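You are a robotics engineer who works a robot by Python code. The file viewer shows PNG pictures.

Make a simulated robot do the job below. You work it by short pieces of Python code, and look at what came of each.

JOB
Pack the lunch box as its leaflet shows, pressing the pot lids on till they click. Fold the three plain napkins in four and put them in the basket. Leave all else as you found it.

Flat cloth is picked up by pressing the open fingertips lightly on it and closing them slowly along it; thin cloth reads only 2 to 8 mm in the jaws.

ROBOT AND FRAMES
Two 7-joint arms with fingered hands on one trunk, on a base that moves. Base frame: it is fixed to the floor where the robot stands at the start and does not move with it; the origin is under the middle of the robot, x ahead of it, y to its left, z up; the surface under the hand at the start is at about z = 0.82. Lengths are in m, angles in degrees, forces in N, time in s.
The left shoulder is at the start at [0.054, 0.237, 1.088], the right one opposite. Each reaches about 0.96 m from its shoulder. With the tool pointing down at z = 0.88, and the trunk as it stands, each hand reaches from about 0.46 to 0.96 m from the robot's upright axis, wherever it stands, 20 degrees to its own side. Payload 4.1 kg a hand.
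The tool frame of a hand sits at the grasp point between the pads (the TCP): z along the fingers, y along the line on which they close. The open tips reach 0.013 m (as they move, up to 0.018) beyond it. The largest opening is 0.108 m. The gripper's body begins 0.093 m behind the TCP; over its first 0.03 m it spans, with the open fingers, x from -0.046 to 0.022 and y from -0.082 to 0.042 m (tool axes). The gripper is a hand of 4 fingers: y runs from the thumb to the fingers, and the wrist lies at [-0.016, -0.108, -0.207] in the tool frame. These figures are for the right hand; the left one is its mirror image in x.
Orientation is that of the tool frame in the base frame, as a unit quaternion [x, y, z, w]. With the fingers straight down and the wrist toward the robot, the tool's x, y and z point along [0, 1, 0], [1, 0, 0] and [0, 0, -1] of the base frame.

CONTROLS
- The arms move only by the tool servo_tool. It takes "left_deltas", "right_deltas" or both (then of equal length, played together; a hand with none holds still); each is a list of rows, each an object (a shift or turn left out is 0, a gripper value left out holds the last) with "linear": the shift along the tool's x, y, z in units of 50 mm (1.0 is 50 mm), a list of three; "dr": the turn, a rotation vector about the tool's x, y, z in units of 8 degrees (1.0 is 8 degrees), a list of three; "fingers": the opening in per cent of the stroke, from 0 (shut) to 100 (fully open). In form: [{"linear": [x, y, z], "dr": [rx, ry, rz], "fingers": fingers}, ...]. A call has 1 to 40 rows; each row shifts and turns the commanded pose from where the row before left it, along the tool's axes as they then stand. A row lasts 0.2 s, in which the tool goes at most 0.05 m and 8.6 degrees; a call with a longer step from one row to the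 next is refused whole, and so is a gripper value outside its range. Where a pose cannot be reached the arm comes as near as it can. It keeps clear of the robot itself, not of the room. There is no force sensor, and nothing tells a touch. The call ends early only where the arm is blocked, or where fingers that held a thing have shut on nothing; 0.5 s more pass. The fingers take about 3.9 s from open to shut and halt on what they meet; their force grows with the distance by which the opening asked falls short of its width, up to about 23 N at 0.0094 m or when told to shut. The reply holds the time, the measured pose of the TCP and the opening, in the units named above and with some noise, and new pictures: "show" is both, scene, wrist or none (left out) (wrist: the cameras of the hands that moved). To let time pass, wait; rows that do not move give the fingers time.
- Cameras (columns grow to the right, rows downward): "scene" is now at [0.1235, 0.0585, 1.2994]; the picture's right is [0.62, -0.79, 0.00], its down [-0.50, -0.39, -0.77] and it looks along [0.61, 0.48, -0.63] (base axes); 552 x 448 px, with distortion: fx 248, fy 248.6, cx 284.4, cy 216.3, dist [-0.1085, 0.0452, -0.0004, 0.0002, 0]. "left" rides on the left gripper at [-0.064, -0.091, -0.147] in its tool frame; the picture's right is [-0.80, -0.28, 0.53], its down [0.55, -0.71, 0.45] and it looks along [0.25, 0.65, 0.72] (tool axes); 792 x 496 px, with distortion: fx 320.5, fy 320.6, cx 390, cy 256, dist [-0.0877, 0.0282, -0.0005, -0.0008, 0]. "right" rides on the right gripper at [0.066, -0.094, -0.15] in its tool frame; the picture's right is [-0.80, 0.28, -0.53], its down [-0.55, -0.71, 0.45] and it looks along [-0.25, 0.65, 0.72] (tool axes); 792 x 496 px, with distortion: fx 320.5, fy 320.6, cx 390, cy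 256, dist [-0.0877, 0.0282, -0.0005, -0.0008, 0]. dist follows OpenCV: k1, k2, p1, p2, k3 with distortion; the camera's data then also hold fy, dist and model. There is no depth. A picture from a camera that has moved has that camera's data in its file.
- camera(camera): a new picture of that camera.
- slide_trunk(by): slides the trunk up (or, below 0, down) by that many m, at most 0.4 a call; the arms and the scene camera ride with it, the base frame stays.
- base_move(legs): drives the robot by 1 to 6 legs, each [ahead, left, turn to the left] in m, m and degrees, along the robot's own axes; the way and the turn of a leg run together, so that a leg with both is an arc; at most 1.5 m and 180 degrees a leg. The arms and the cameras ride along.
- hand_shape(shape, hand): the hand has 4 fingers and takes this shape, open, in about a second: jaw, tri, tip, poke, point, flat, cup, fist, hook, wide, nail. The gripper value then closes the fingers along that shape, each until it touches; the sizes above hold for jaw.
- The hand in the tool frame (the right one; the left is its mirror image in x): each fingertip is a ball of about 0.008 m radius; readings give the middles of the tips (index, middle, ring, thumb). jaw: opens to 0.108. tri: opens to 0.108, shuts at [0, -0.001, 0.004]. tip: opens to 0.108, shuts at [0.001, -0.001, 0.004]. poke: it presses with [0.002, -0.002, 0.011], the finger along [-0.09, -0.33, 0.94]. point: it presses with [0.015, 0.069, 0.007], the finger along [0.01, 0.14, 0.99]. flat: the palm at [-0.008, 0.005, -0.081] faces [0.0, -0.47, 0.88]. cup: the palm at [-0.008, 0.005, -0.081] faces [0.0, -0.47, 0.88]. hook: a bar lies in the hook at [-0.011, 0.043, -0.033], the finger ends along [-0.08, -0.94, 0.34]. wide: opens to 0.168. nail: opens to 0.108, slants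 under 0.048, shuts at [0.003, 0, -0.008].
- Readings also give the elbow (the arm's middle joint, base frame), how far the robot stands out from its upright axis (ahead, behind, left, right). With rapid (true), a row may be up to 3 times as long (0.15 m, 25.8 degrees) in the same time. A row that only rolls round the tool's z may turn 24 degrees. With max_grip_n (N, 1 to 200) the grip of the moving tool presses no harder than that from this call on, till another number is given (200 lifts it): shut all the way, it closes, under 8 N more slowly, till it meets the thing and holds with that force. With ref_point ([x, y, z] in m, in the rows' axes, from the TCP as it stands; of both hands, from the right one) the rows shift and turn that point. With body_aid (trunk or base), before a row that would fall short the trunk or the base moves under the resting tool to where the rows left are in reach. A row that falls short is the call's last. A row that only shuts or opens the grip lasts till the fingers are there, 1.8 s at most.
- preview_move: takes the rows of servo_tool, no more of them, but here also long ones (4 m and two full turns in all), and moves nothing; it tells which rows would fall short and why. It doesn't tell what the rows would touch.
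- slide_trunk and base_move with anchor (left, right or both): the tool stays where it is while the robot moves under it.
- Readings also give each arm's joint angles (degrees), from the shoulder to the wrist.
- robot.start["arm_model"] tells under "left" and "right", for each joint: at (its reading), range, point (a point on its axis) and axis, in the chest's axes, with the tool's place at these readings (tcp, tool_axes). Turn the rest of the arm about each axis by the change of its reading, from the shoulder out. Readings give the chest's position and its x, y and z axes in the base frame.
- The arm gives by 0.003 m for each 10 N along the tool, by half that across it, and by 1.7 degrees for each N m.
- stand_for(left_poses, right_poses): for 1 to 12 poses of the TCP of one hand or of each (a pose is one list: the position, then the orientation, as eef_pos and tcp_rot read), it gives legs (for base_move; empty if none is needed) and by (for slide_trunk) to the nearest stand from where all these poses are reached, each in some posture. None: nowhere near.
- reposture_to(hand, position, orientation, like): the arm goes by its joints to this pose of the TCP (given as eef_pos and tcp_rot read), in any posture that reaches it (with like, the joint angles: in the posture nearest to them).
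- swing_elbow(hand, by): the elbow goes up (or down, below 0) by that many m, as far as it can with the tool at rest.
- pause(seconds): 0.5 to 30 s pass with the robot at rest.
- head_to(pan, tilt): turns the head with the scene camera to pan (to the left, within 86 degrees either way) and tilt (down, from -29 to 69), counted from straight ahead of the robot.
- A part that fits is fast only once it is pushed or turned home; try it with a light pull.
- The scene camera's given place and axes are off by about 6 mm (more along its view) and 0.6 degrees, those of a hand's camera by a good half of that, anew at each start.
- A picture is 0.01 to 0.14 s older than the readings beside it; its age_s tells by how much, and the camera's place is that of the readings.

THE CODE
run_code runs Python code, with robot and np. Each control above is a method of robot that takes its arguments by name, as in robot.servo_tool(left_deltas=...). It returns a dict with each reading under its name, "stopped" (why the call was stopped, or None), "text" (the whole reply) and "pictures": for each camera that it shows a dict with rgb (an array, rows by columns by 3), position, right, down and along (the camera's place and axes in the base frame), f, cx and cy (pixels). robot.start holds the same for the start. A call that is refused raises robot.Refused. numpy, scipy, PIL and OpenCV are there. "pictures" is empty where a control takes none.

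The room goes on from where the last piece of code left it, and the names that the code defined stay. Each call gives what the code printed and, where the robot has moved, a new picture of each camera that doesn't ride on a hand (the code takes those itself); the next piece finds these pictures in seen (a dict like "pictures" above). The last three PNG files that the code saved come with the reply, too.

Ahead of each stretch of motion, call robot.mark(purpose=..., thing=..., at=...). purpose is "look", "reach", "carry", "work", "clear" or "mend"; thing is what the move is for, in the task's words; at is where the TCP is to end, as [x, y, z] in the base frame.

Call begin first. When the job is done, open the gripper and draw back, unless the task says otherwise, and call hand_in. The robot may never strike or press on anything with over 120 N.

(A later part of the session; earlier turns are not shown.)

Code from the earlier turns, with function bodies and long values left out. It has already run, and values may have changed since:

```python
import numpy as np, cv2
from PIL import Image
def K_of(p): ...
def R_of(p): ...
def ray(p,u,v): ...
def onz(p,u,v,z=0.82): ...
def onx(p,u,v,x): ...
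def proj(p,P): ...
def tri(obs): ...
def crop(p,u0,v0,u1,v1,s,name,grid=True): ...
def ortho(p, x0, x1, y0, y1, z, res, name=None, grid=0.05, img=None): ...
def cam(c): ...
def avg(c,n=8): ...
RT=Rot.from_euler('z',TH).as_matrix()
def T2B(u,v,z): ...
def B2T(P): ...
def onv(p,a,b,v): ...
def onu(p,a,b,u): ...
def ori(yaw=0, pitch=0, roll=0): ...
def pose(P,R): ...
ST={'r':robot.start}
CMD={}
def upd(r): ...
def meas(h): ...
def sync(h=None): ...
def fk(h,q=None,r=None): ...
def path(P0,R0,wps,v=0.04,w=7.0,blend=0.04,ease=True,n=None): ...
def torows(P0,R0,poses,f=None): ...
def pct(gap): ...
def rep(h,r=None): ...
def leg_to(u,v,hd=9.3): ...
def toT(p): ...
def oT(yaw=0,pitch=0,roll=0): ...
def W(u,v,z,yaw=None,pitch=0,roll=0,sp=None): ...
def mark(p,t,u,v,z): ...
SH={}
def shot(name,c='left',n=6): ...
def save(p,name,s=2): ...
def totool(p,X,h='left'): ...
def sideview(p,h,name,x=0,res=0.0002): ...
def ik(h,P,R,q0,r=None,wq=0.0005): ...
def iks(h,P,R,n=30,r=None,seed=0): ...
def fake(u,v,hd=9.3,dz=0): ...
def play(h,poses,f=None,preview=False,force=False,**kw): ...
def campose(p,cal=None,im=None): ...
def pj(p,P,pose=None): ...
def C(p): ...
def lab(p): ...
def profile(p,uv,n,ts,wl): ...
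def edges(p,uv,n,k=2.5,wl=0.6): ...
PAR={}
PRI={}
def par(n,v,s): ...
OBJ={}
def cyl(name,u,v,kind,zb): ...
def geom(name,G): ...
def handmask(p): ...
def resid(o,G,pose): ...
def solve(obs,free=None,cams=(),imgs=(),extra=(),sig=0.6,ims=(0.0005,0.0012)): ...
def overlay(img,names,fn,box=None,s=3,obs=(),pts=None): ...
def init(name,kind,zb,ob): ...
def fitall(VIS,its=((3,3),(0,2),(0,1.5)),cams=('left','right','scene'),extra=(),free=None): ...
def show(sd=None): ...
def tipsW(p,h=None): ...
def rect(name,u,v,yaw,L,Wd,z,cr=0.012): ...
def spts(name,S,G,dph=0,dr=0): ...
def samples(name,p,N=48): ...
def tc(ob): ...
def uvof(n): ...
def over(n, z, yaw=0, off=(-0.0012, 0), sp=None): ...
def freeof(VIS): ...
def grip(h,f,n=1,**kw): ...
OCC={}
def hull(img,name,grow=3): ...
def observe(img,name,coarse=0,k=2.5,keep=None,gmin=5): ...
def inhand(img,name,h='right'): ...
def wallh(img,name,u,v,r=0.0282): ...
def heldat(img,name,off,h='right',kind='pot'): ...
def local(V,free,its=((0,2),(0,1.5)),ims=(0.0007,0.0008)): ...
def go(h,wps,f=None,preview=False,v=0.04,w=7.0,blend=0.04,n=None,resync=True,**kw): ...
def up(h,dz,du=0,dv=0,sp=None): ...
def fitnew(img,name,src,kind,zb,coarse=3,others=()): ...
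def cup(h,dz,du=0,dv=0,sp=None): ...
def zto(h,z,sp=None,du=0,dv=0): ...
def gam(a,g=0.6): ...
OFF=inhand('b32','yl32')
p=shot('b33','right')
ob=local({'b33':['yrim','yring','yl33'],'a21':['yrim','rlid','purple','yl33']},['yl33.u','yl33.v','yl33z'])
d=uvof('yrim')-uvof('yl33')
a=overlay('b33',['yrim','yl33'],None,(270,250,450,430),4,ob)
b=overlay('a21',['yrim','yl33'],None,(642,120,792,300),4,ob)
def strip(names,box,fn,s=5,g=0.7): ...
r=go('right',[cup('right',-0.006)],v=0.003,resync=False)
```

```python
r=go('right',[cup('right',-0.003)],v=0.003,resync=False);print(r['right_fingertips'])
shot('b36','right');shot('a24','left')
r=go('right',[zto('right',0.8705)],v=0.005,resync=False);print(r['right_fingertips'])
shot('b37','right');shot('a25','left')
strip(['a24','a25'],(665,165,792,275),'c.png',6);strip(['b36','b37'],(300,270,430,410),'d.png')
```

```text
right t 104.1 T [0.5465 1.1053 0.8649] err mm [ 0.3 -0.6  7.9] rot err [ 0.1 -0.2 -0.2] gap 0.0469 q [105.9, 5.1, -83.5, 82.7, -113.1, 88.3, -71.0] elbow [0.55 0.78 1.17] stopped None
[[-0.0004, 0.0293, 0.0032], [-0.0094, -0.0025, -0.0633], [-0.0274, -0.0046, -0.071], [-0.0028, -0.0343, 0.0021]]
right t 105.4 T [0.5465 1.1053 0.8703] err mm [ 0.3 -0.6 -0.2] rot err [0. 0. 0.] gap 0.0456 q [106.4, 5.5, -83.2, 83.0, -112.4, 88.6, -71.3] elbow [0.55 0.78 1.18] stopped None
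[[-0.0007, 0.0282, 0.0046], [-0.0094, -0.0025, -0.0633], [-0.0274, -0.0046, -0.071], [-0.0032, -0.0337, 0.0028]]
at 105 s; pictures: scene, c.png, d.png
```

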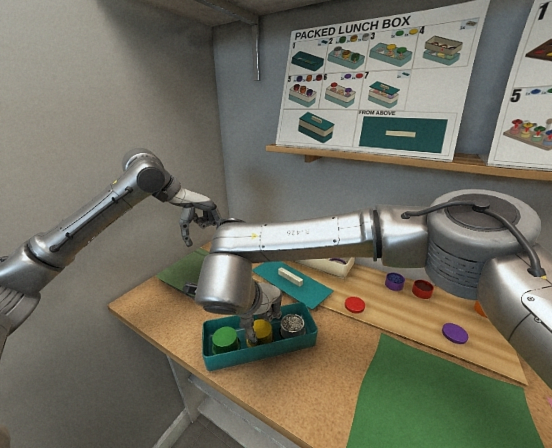

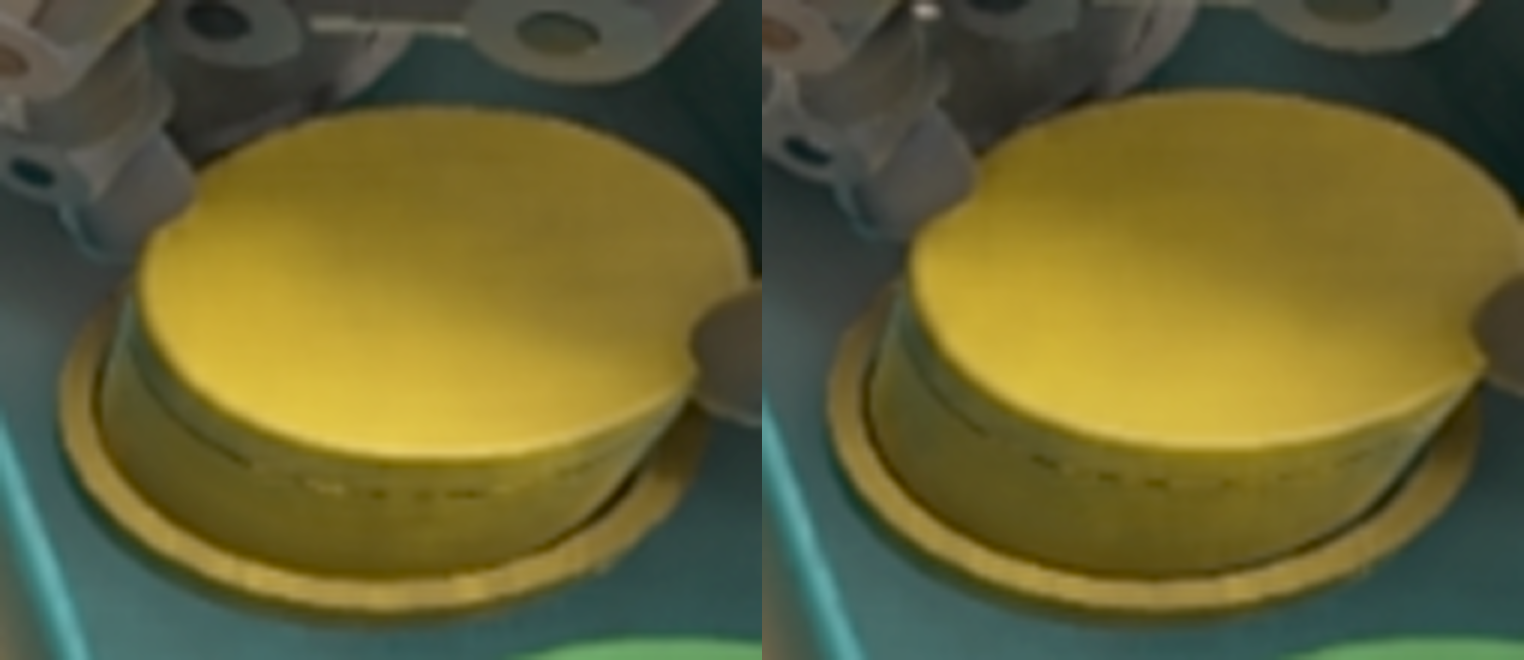

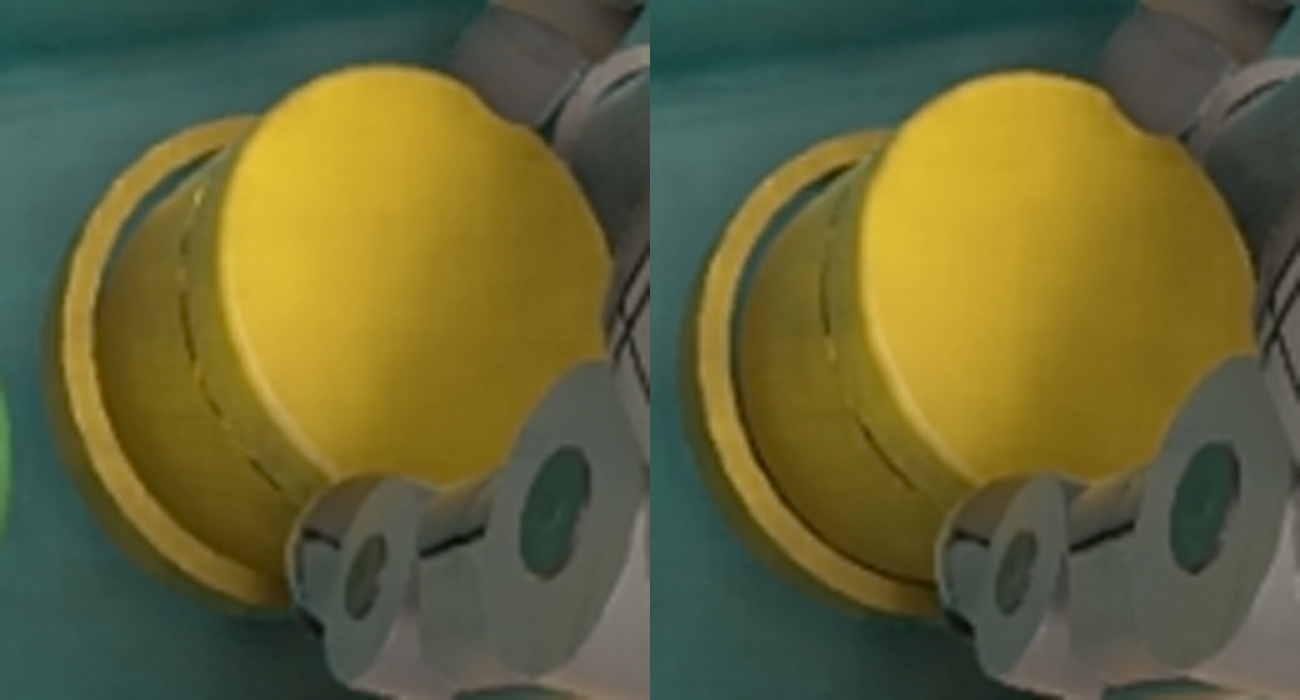

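```python
go('right',[zto('right',0.8655)],v=0.003,resync=False)
mark('clear','yellow lid',0.66,0.85,0.93)
grip('right',pct(0.061))
go('right',[cup('right',0.05,sp=0.022),W(0.66,0.85,0.93,25)],blend=0.025,v=0.045,resync=False)
p=shot('b38','right');shot('a26','left');shot('s9','scene')
save(p,'r.png')
par('tfloor',0.8425,0.004)
for n,v in(('pring',1.0465),('oring',1.1245),('rring',1.2025)): cyl(n,0.899,v,'ring','tfloor')
print(onz(C('b12'),196.5,100+150.5,0.843),onz(C('b12'),60,100+66,0.843))
crop(SH['b12'],0,90,350,380,4,'c.png')
```

```text
right t 106.3 T [0.546  1.1056 0.8668] err mm [-0.2 -0.3  1.3] rot err [0. 0. 0.] gap 0.0458 q [106.2, 5.3, -83.4, 83.0, -112.7, 88.4, -71.1] elbow [0.55 0.78 1.18] stopped None
right t 107.8 T [0.5462 1.1053 0.8655] err mm [-0.  -0.6  0. ] rot err [0. 0. 0.] gap 0.0633 q [106.1, 5.3, -83.5, 83.0, -112.7, 88.4, -71.0] elbow [0.55 0.78 1.18] stopped None
[[0.0006, 0.0379, 0.0038], [-0.0094, -0.0043, -0.0517], [-0.0275, -0.0081, -0.0607], [-0.0032, -0.0395, 0.0027]]
right t 110.3 T [0.6585 0.8492 0.931 ] err mm [-1.5 -0.8  1. ] rot err [ 0.1 -0.1 -0.1] gap 0.0634 q [97.7, 54.4, -81.5, 113.0, -110.8, 67.8, -108.3] elbow [0.57 0.46 1.21] stopped None
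[0.89304675 1.0481469  0.843     ] [0.89406287 1.12519376 0.843     ]
at 110 s; pictures: scene, r.png, c.png
```

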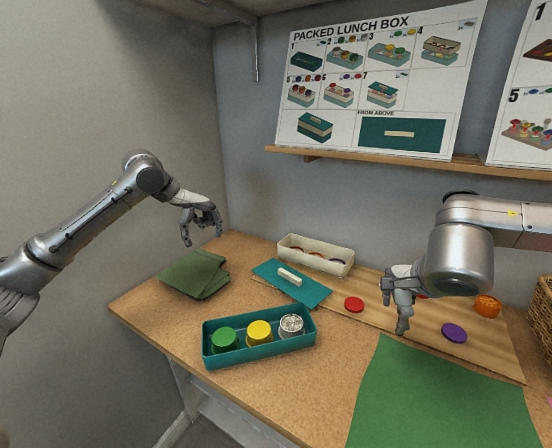

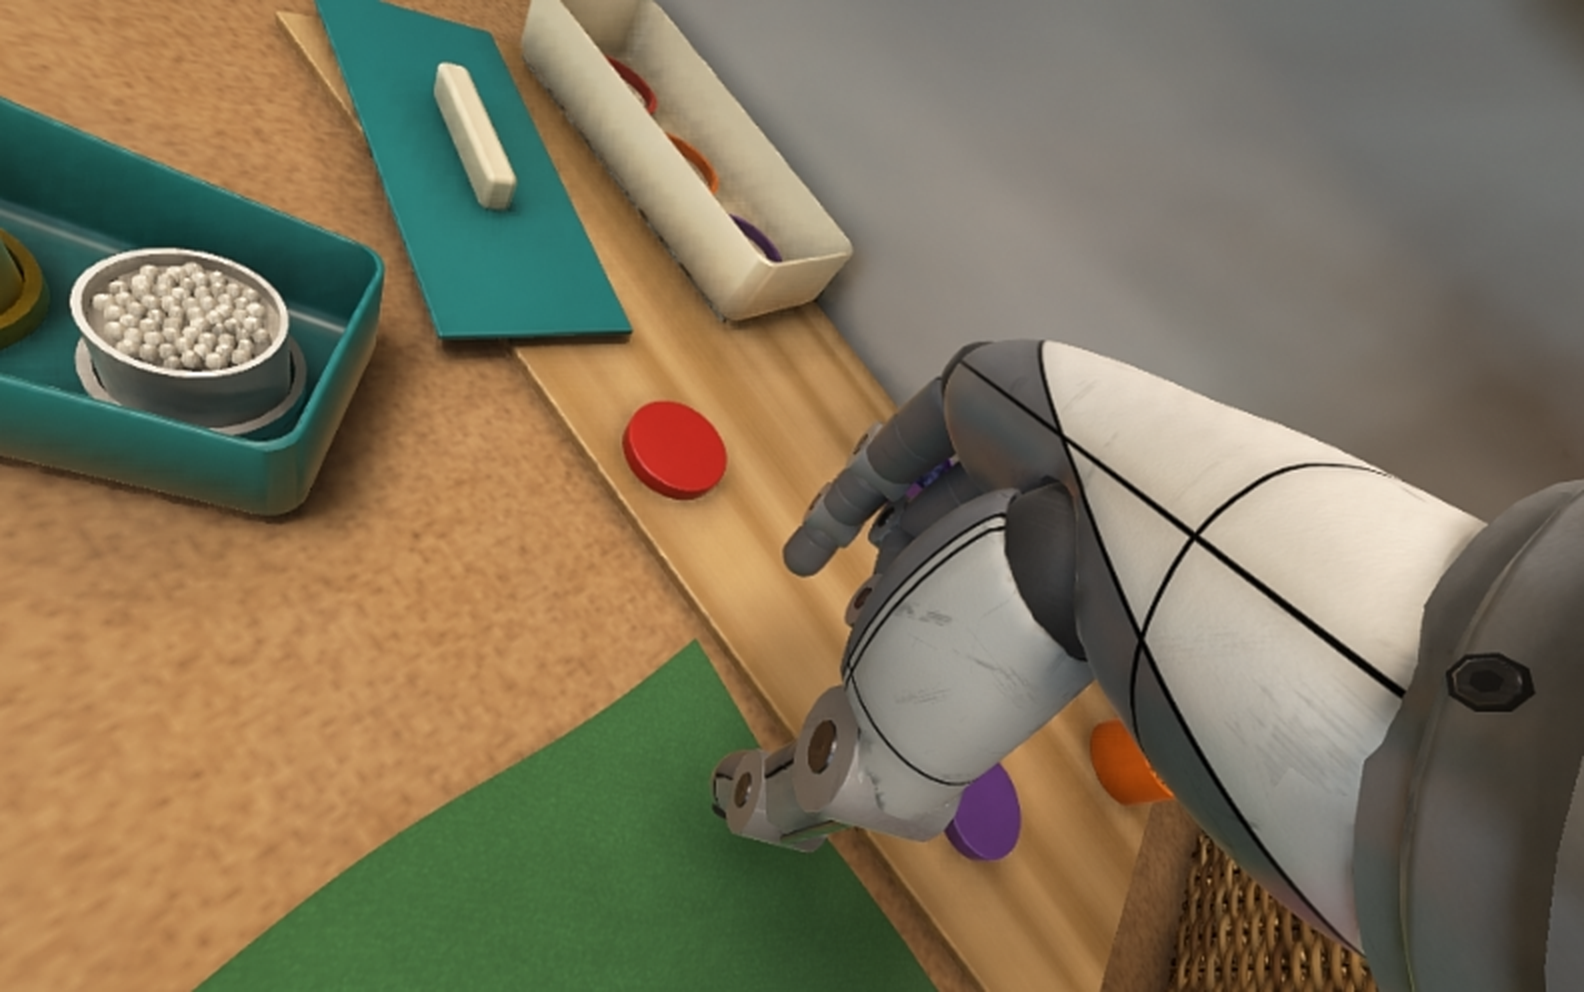

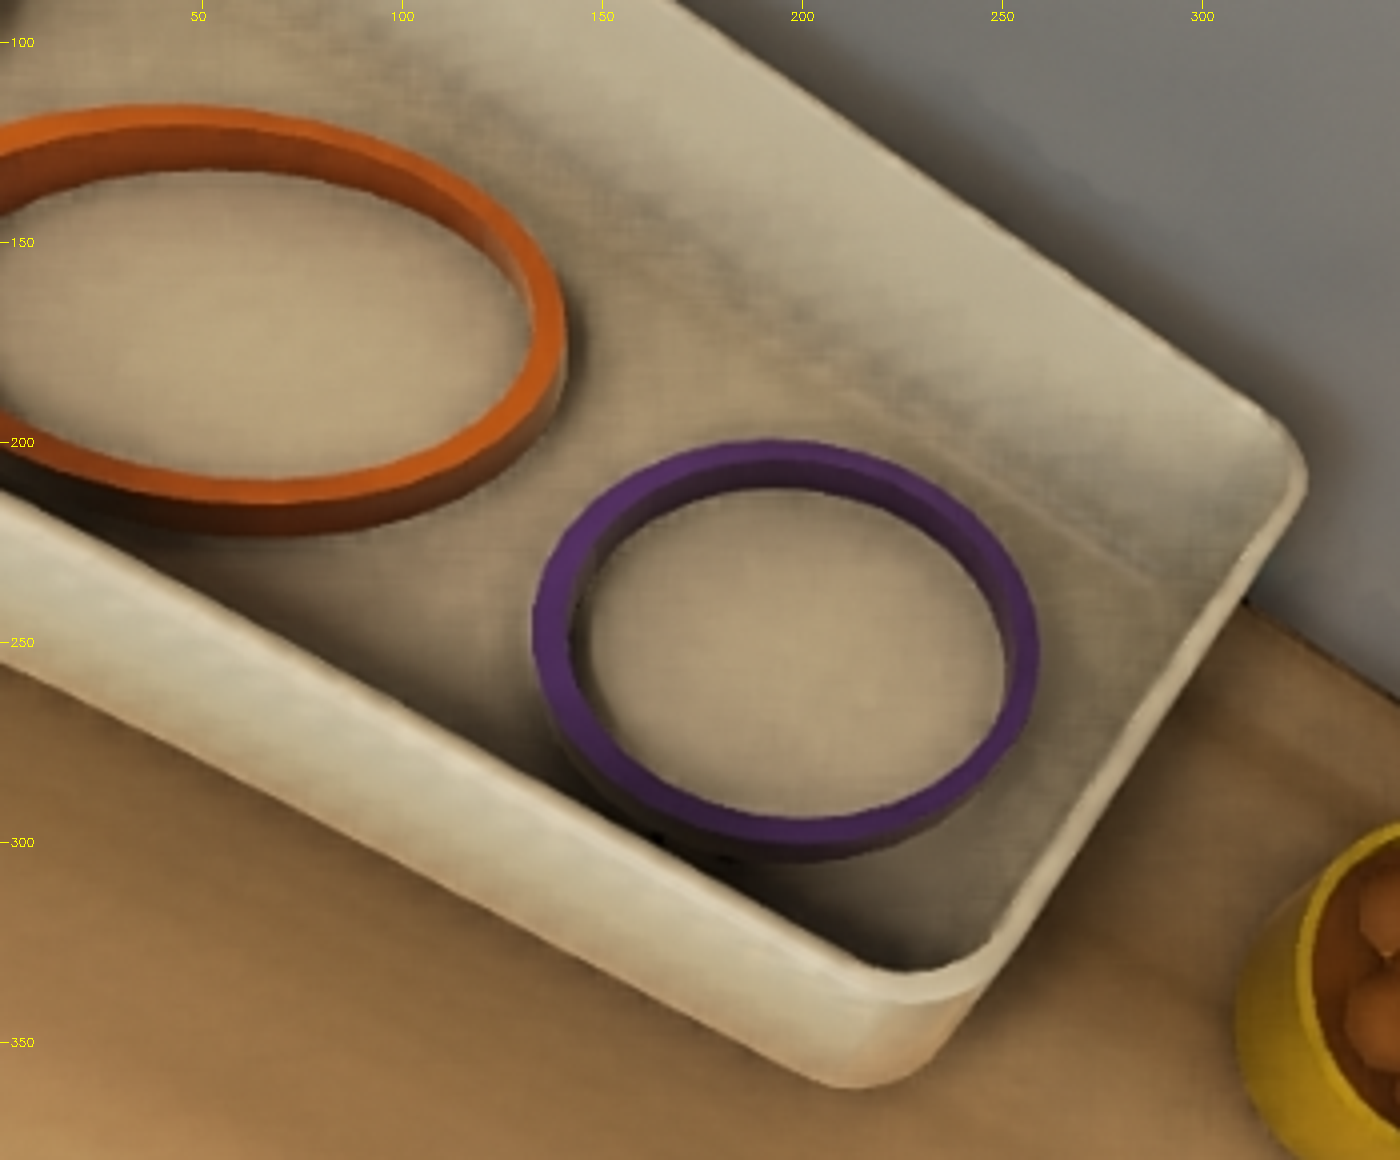

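```python
par('tring.r',0.032,0.0005);par('tring.ri',0.0282,0.0005);par('tring.h',0.008,0.001);par('tfloor',0.832,0.004)
for n,v in(('pring',1.047),('oring',1.125),('rring',1.203)): cyl(n,0.896,v,'tring','tfloor')
rect('tray',0.896,1.125,89.6,0.125,0.05,0.878)
def poly(*pts): return [tuple(p) for p in pts]
OCC['b12']=[poly((0,208),(225,328),(225,400),(0,400))]
OCC['b6']=[poly((45,0),(205,105),(270,70),(280,200),(0,200),(0,0))]
OCC['a3']=[poly((388,190),(501,62),(540,100),(420,230))]
V={'b12':['pring','oring','tray'],'b6':['pring','oring'],'a3':['pring','oring','rring'],'b7':['tray'],'b38':['tray','rlid'],'a26':['tray','rlid']}
fr=[n+k for n in('pring','oring','rring') for k in('.u','.v')]+['tfloor','tring.h']+['tray.'+k for k in('u','v','a','z')]
ob=local(V,fr,its=((3,3),(0,2),(0,1.5)))
print(np.degrees(PAR['tray.a']))
OBJ['tray']['all']=True
overlay('b12',V['b12'],'c.png',(0,40,350,380),3,ob);overlay('b7',['tray'],'d.png',(260,0,480,190),5,ob)
OBJ['tray']['all']=False
```

```text
b12 [-0.1 -0.6 -0.1] [-0.    0.01 -0.02] [('pring', 80, 0.12), ('oring', 65, 0.08), ('tray', 28, 0.18)]
b6 [ 0.2 -0.1  0.2] [ 0.   -0.01 -0.01] [('pring', 27, 0.09), ('oring', 39, 0.14)]
a3 [-0.   0.1 -0. ] [0. 0. 0.] [('pring', 24, 0.14), ('oring', 24, 0.08), ('rring', 23, 0.1)]
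b7 [ 0.8 -0.4  2.4] [ 0.   -0.09 -0.02] [('tray', 35, 0.18)]
b38 [ 1.3 -2.1  0.6] [-0.04 -0.04 -0.03] [('tray', 22, 0.52), ('rlid', 48, 0.14)]
a26 [ 0.5 -1.1  0.6] [-0.08  0.01  0.03] [('tray', 34, 0.5), ('rlid', 48, 0.27)]
{'pring.u': (0.897, 0.0005), 'pring.v': (1.0472, 0.0004), 'oring.u': (0.8972, 0.0005), 'oring.v': (1.1251, 0.0004), 'rring.u': (0.8969, 0.0008), 'rring.v': (1.203, 0.001), 'tfloor': (0.8344, 0.0005), 'tring.h': (0.0074, 0.0001), 'tray.u': (0.8938, 0.001), 'tray.v': (1.1253, 0.0004), 'tray.a': (1.5653, 0.0029), 'tray.z': (0.8826, 0.0006)}
89.68278533895077
at 110 s; pictures: c.png, d.png
```

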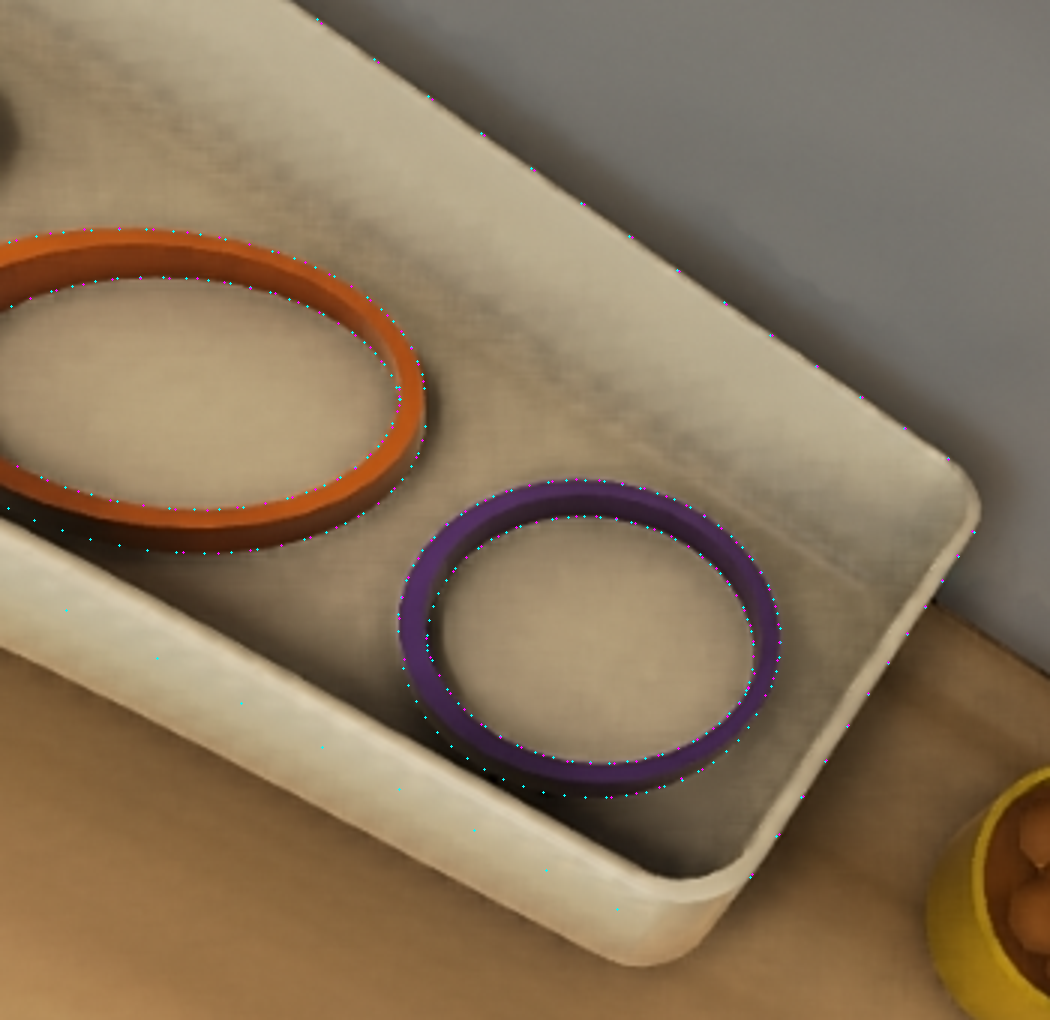

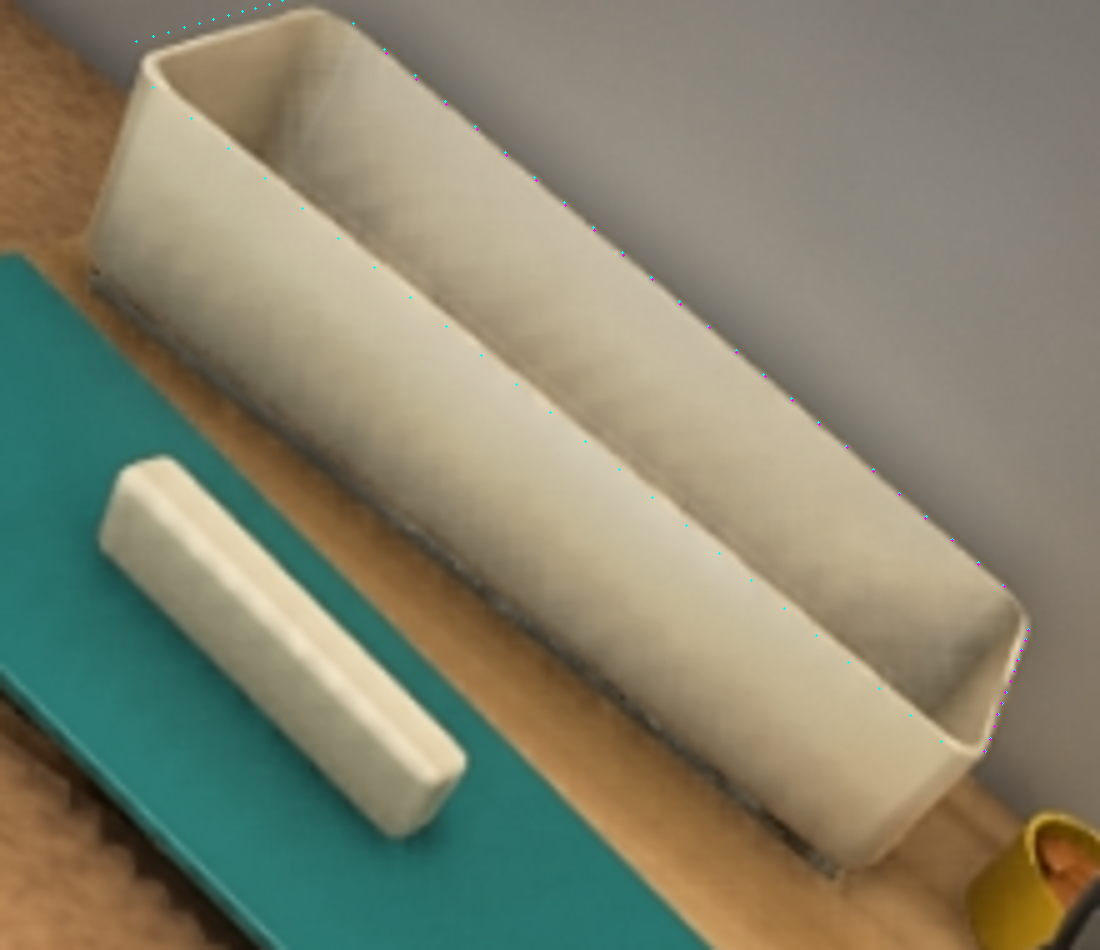

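```python
for i in('b7','b38','a26'): SH[i]['im']=np.zeros(6)
rect('tray',0.8971,1.1251,90,0.123,0.048,0.879);PRI['tray.u']=(0.8971,0.0003);PRI['tray.v']=(1.1251,0.0003)
V={'b12':['pring','oring','tray'],'b6':['pring','oring','tray','rlid','purple'],'a3':['pring','oring','rring','tray','rlid'],'b7':['tray','yring','gring'],'b38':['tray','rlid','wrim'],'a2':['tray','rlid','purple','yellow']}
ob=local(V,['tray.'+k for k in('u','v','a','z','L','W')],its=((0,3),(0,2),(0,1.5)))
OBJ['tray']['all']=True
overlay('b12',V['b12'],'c.png',(0,40,350,380),3,ob);overlay('b7',['tray'],'d.png',(260,0,480,190),5,ob);overlay('b6',['tray'],'e.png',(0,0,300,190),5,ob)
OBJ['tray']['all']=False
```

```text
b12 [-0.1 -0.6 -0. ] [-0.01  0.01 -0.01] [('pring', 80, 0.12), ('oring', 65, 0.08), ('tray', 29, 0.07)]
b6 [ 0.3 -0.3  0.1] [ 0.   -0.01  0.01] [('pring', 27, 0.06), ('oring', 39, 0.19), ('tray', 9, 0.23), ('rlid', 47, 0.17), ('purple', 48, 0.13)]
a3 [ 0.2  0.1 -0.1] [-0.    0.01  0.02] [('pring', 24, 0.12), ('oring', 24, 0.06), ('rring', 23, 0.1), ('tray', 35, 0.11), ('rlid', 48, 0.16)]
b7 [-0.5  0.   0.6] [ 0.   -0.09  0.02] [('tray', 42, 0.19), ('yring', 96, 0.13), ('gring', 59, 0.17)]
b38 [-0.4 -0.1  0.7] [-0.01  0.03  0.01] [('tray', 20, 0.44), ('rlid', 21, 0.78), ('wrim', 96, 0.12)]
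a2 [0.2 0.4 0.6] [-0.01  0.05  0.07] [('tray', 23, 0.11), ('rlid', 48, 0.08), ('purple', 48, 0.23), ('yellow', 42, 0.23)]
{'tray.u': (0.8971, 0.0003), 'tray.v': (1.1249, 0.0002), 'tray.a': (1.5689, 0.0024), 'tray.z': (0.8788, 0.0004), 'tray.L': (0.1247, 0.0003), 'tray.W': (0.0502, 0.0005)}
at 110 s; pictures: c.png, d.png, e.png
```

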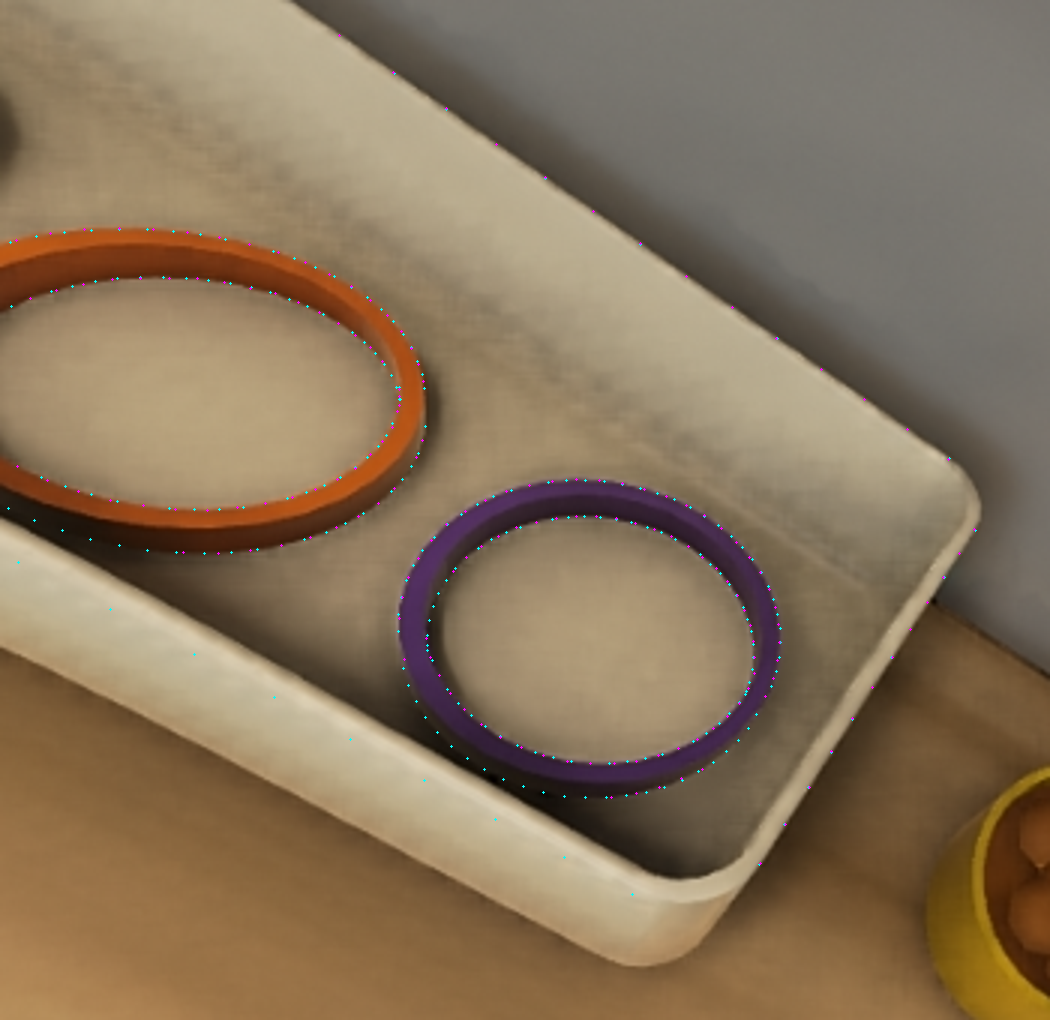

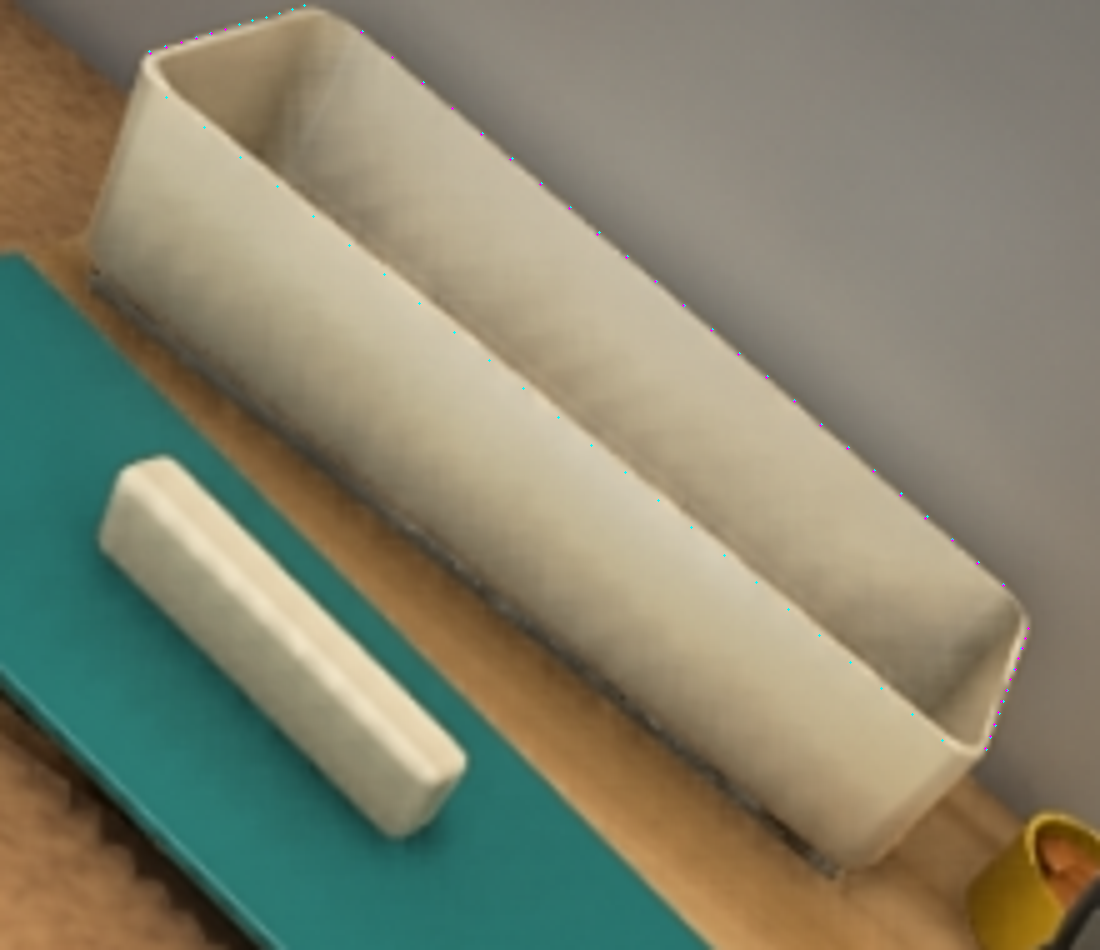

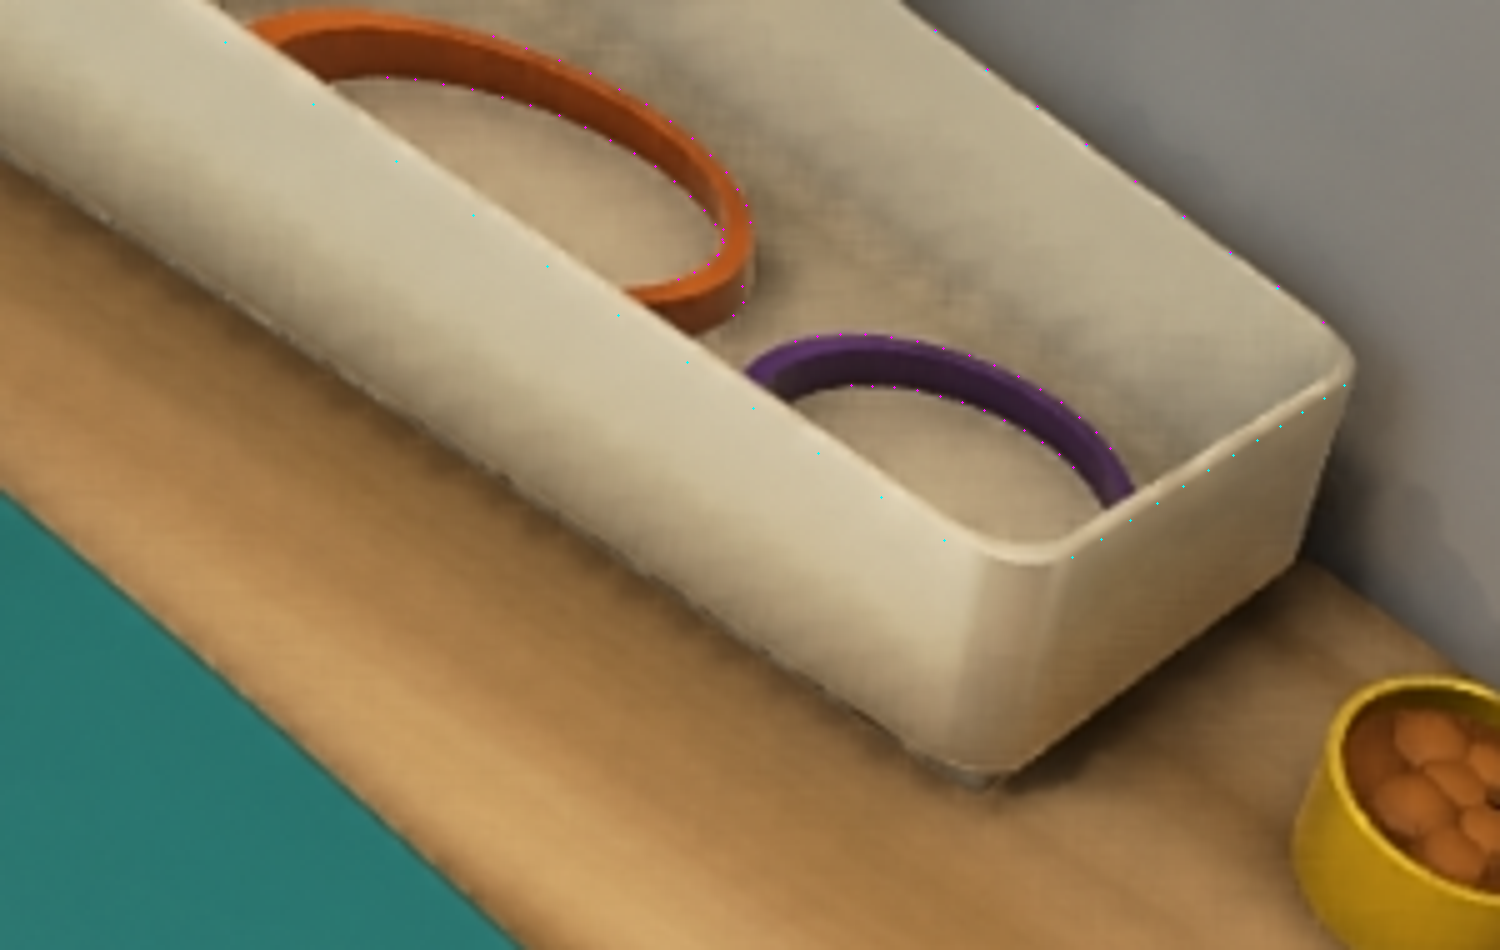

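```python
def trayW(cu,cv,dz,yaw,pitch=10,sp=None):
    a=np.radians(yaw);return W(cu-0.0486*np.cos(a),cv-0.0486*np.sin(a),0.868+dz,yaw,pitch,sp=sp)
for pit in(10,0):
  wps=[trayW(0.87,1.14,0.05,0,pit),trayW(0.897,1.125,0,0,pit),trayW(0.89,1.125,0.07,0,pit),trayW(0.76,1.125,0.08,-15,pit),trayW(0.65,1.12,0.08,-75,pit),trayW(0.544,1.106,0.07,-135.2,pit),trayW(0.544,1.106,0.036,-135.2,pit),trayW(0.544,1.106,0.09,-135.2,pit)]
  sync('left');ps=path(*CMD['left'],wps,v=0.06,w=8.0,n=40);play('left',ps,preview=True)
  q=np.array(ST['r']['left_joint angles'])
  for i,(P,R) in enumerate(ps):
    q,e=ik('left',P,R,q)
    if i%5==4: print(i,round(e,3),q.round(0),(fk('left',q)[0]@RT)[[3,5]].round(2).tolist())
```

```text
every row is in reach
left fingertips at the last pose, as now bent (base frame): [[0.363, 1.185, 0.961], [0.403, 1.222, 1.007], [0.419, 1.216, 1.016], [0.414, 1.248, 0.948]]
4 0.0 [ 49.  55. -26. 107.  55. -79.  29.] [[0.34, 1.35, 0.98], [0.62, 1.24, 1.14]]
9 0.0 [ 55.  39. -37.  93.  36. -74.  39.] [[0.42, 1.27, 0.95], [0.7, 1.14, 1.08]]
14 0.0 [ 47.  52. -26. 115.  57. -77.  27.] [[0.34, 1.35, 0.96], [0.6, 1.2, 1.13]]
19 0.0 [ 42.  58. -17. 115.  84. -75.  -4.] [[0.3, 1.37, 0.97], [0.59, 1.26, 1.13]]
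24 0.0 [ 45.  57. -13. 105. 105. -87. -33.] [[0.32, 1.37, 0.97], [0.61, 1.3, 1.13]]
29 0.0 [  49.   54.  -14.   97.  117. -103.  -52.] [[0.35, 1.35, 0.98], [0.65, 1.3, 1.13]]
34 0.0 [  55.   52.  -21.   93.  126. -115.  -68.] [[0.37, 1.34, 1.0], [0.68, 1.26, 1.12]]
39 0.0 [  64.   57.  -36.   92.  135. -115.  -79.] [[0.38, 1.35, 1.06], [0.69, 1.23, 1.14]]
every row is in reach
left fingertips at the last pose, as now bent (base frame): [[0.363, 1.185, 0.954], [0.397, 1.215, 1.008], [0.413, 1.208, 1.018], [0.414, 1.249, 0.955]]
4 0.0 [ 53.  54. -28. 103.  60. -84.  28.] [[0.36, 1.35, 0.99], [0.64, 1.24, 1.16]]
9 0.0 [ 62.  38. -40.  86.  46. -80.  36.] [[0.44, 1.26, 0.98], [0.74, 1.14, 1.11]]
14 0.0 [ 54.  51. -29. 110.  63. -85.  26.] [[0.37, 1.34, 0.98], [0.63, 1.19, 1.15]]
19 0.0 [ 49.  57. -21. 112.  84. -84.  -1.] [[0.34, 1.36, 0.99], [0.61, 1.24, 1.16]]
24 0.0 [ 50.  57. -18. 106. 100. -92. -28.] [[0.34, 1.36, 0.99], [0.62, 1.27, 1.15]]
29 0.0 [  52.   54.  -18.  102.  111. -104.  -49.] [[0.35, 1.35, 0.99], [0.65, 1.26, 1.15]]
34 0.0 [  55.   52.  -22.  101.  119. -115.  -65.] [[0.37, 1.34, 1.0], [0.66, 1.23, 1.15]]
39 0.0 [  63.   57.  -31.  100.  127. -115.  -75.] [[0.38, 1.35, 1.05], [0.67, 1.2, 1.17]]
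at 110 s; pictures: scene
```

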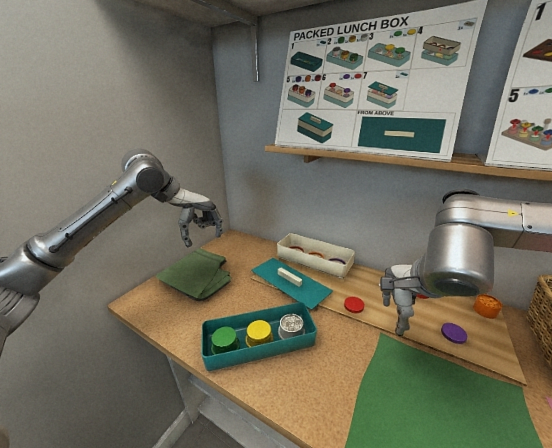

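```python
mark('reach','lunch box tray',0.8485,1.125,0.868)
r=upd(robot.hand_shape(shape='tri',hand='left'));print(r['left_fingertips'],r['left_finger_gap'])
go('left',[trayW(0.87,1.14,0.075,0),trayW(0.897,1.125,0.04,0,sp=0.025)],f=pct(0.03),v=0.035)
p=shot('a27','left');shot('b39','right');print(p['left_tips'].tolist(),tipsW(p).round(4))
OBJ['tray']['all']=True
overlay('a27',['tray','pring','oring','rring'],'l.png',(200,50,792,496),2,pts=tipsW(p))
overlay('b39',['tray'],'r.png',(200,0,480,200),5,pts=tipsW(p))
OBJ['tray']['all']=False
```

```text
[[-0.0093, 0.0611, 0.0046], [0.0107, 0.0547, 0.0049], [0.0262, -0.0075, -0.0598], [0.0066, -0.0598, 0.0015]] 0.1005
left t 114.1 T [0.8482 1.1242 0.9088] err mm [-0.2 -0.8  0.8] rot err [ 0.1  0.2 -0.2] gap 0.0314 q [56.8, 39.5, -37.7, 93.4, 37.6, -74.8, 39.5] elbow [0.42 1.27 0.96] stopped None
[[-0.0094, 0.0221, 0.0035], [0.0087, 0.0232, 0.0036], [0.0267, -0.0081, -0.0599], [0.001, -0.0236, 0.0041]] [[0.8706 1.1147 0.9091]
 [0.8717 1.1328 0.9092]
 [0.8301 1.1508 0.9665]
 [0.8257 1.1253 0.9007]]
at 114 s; pictures: scene, l.png, r.png
```

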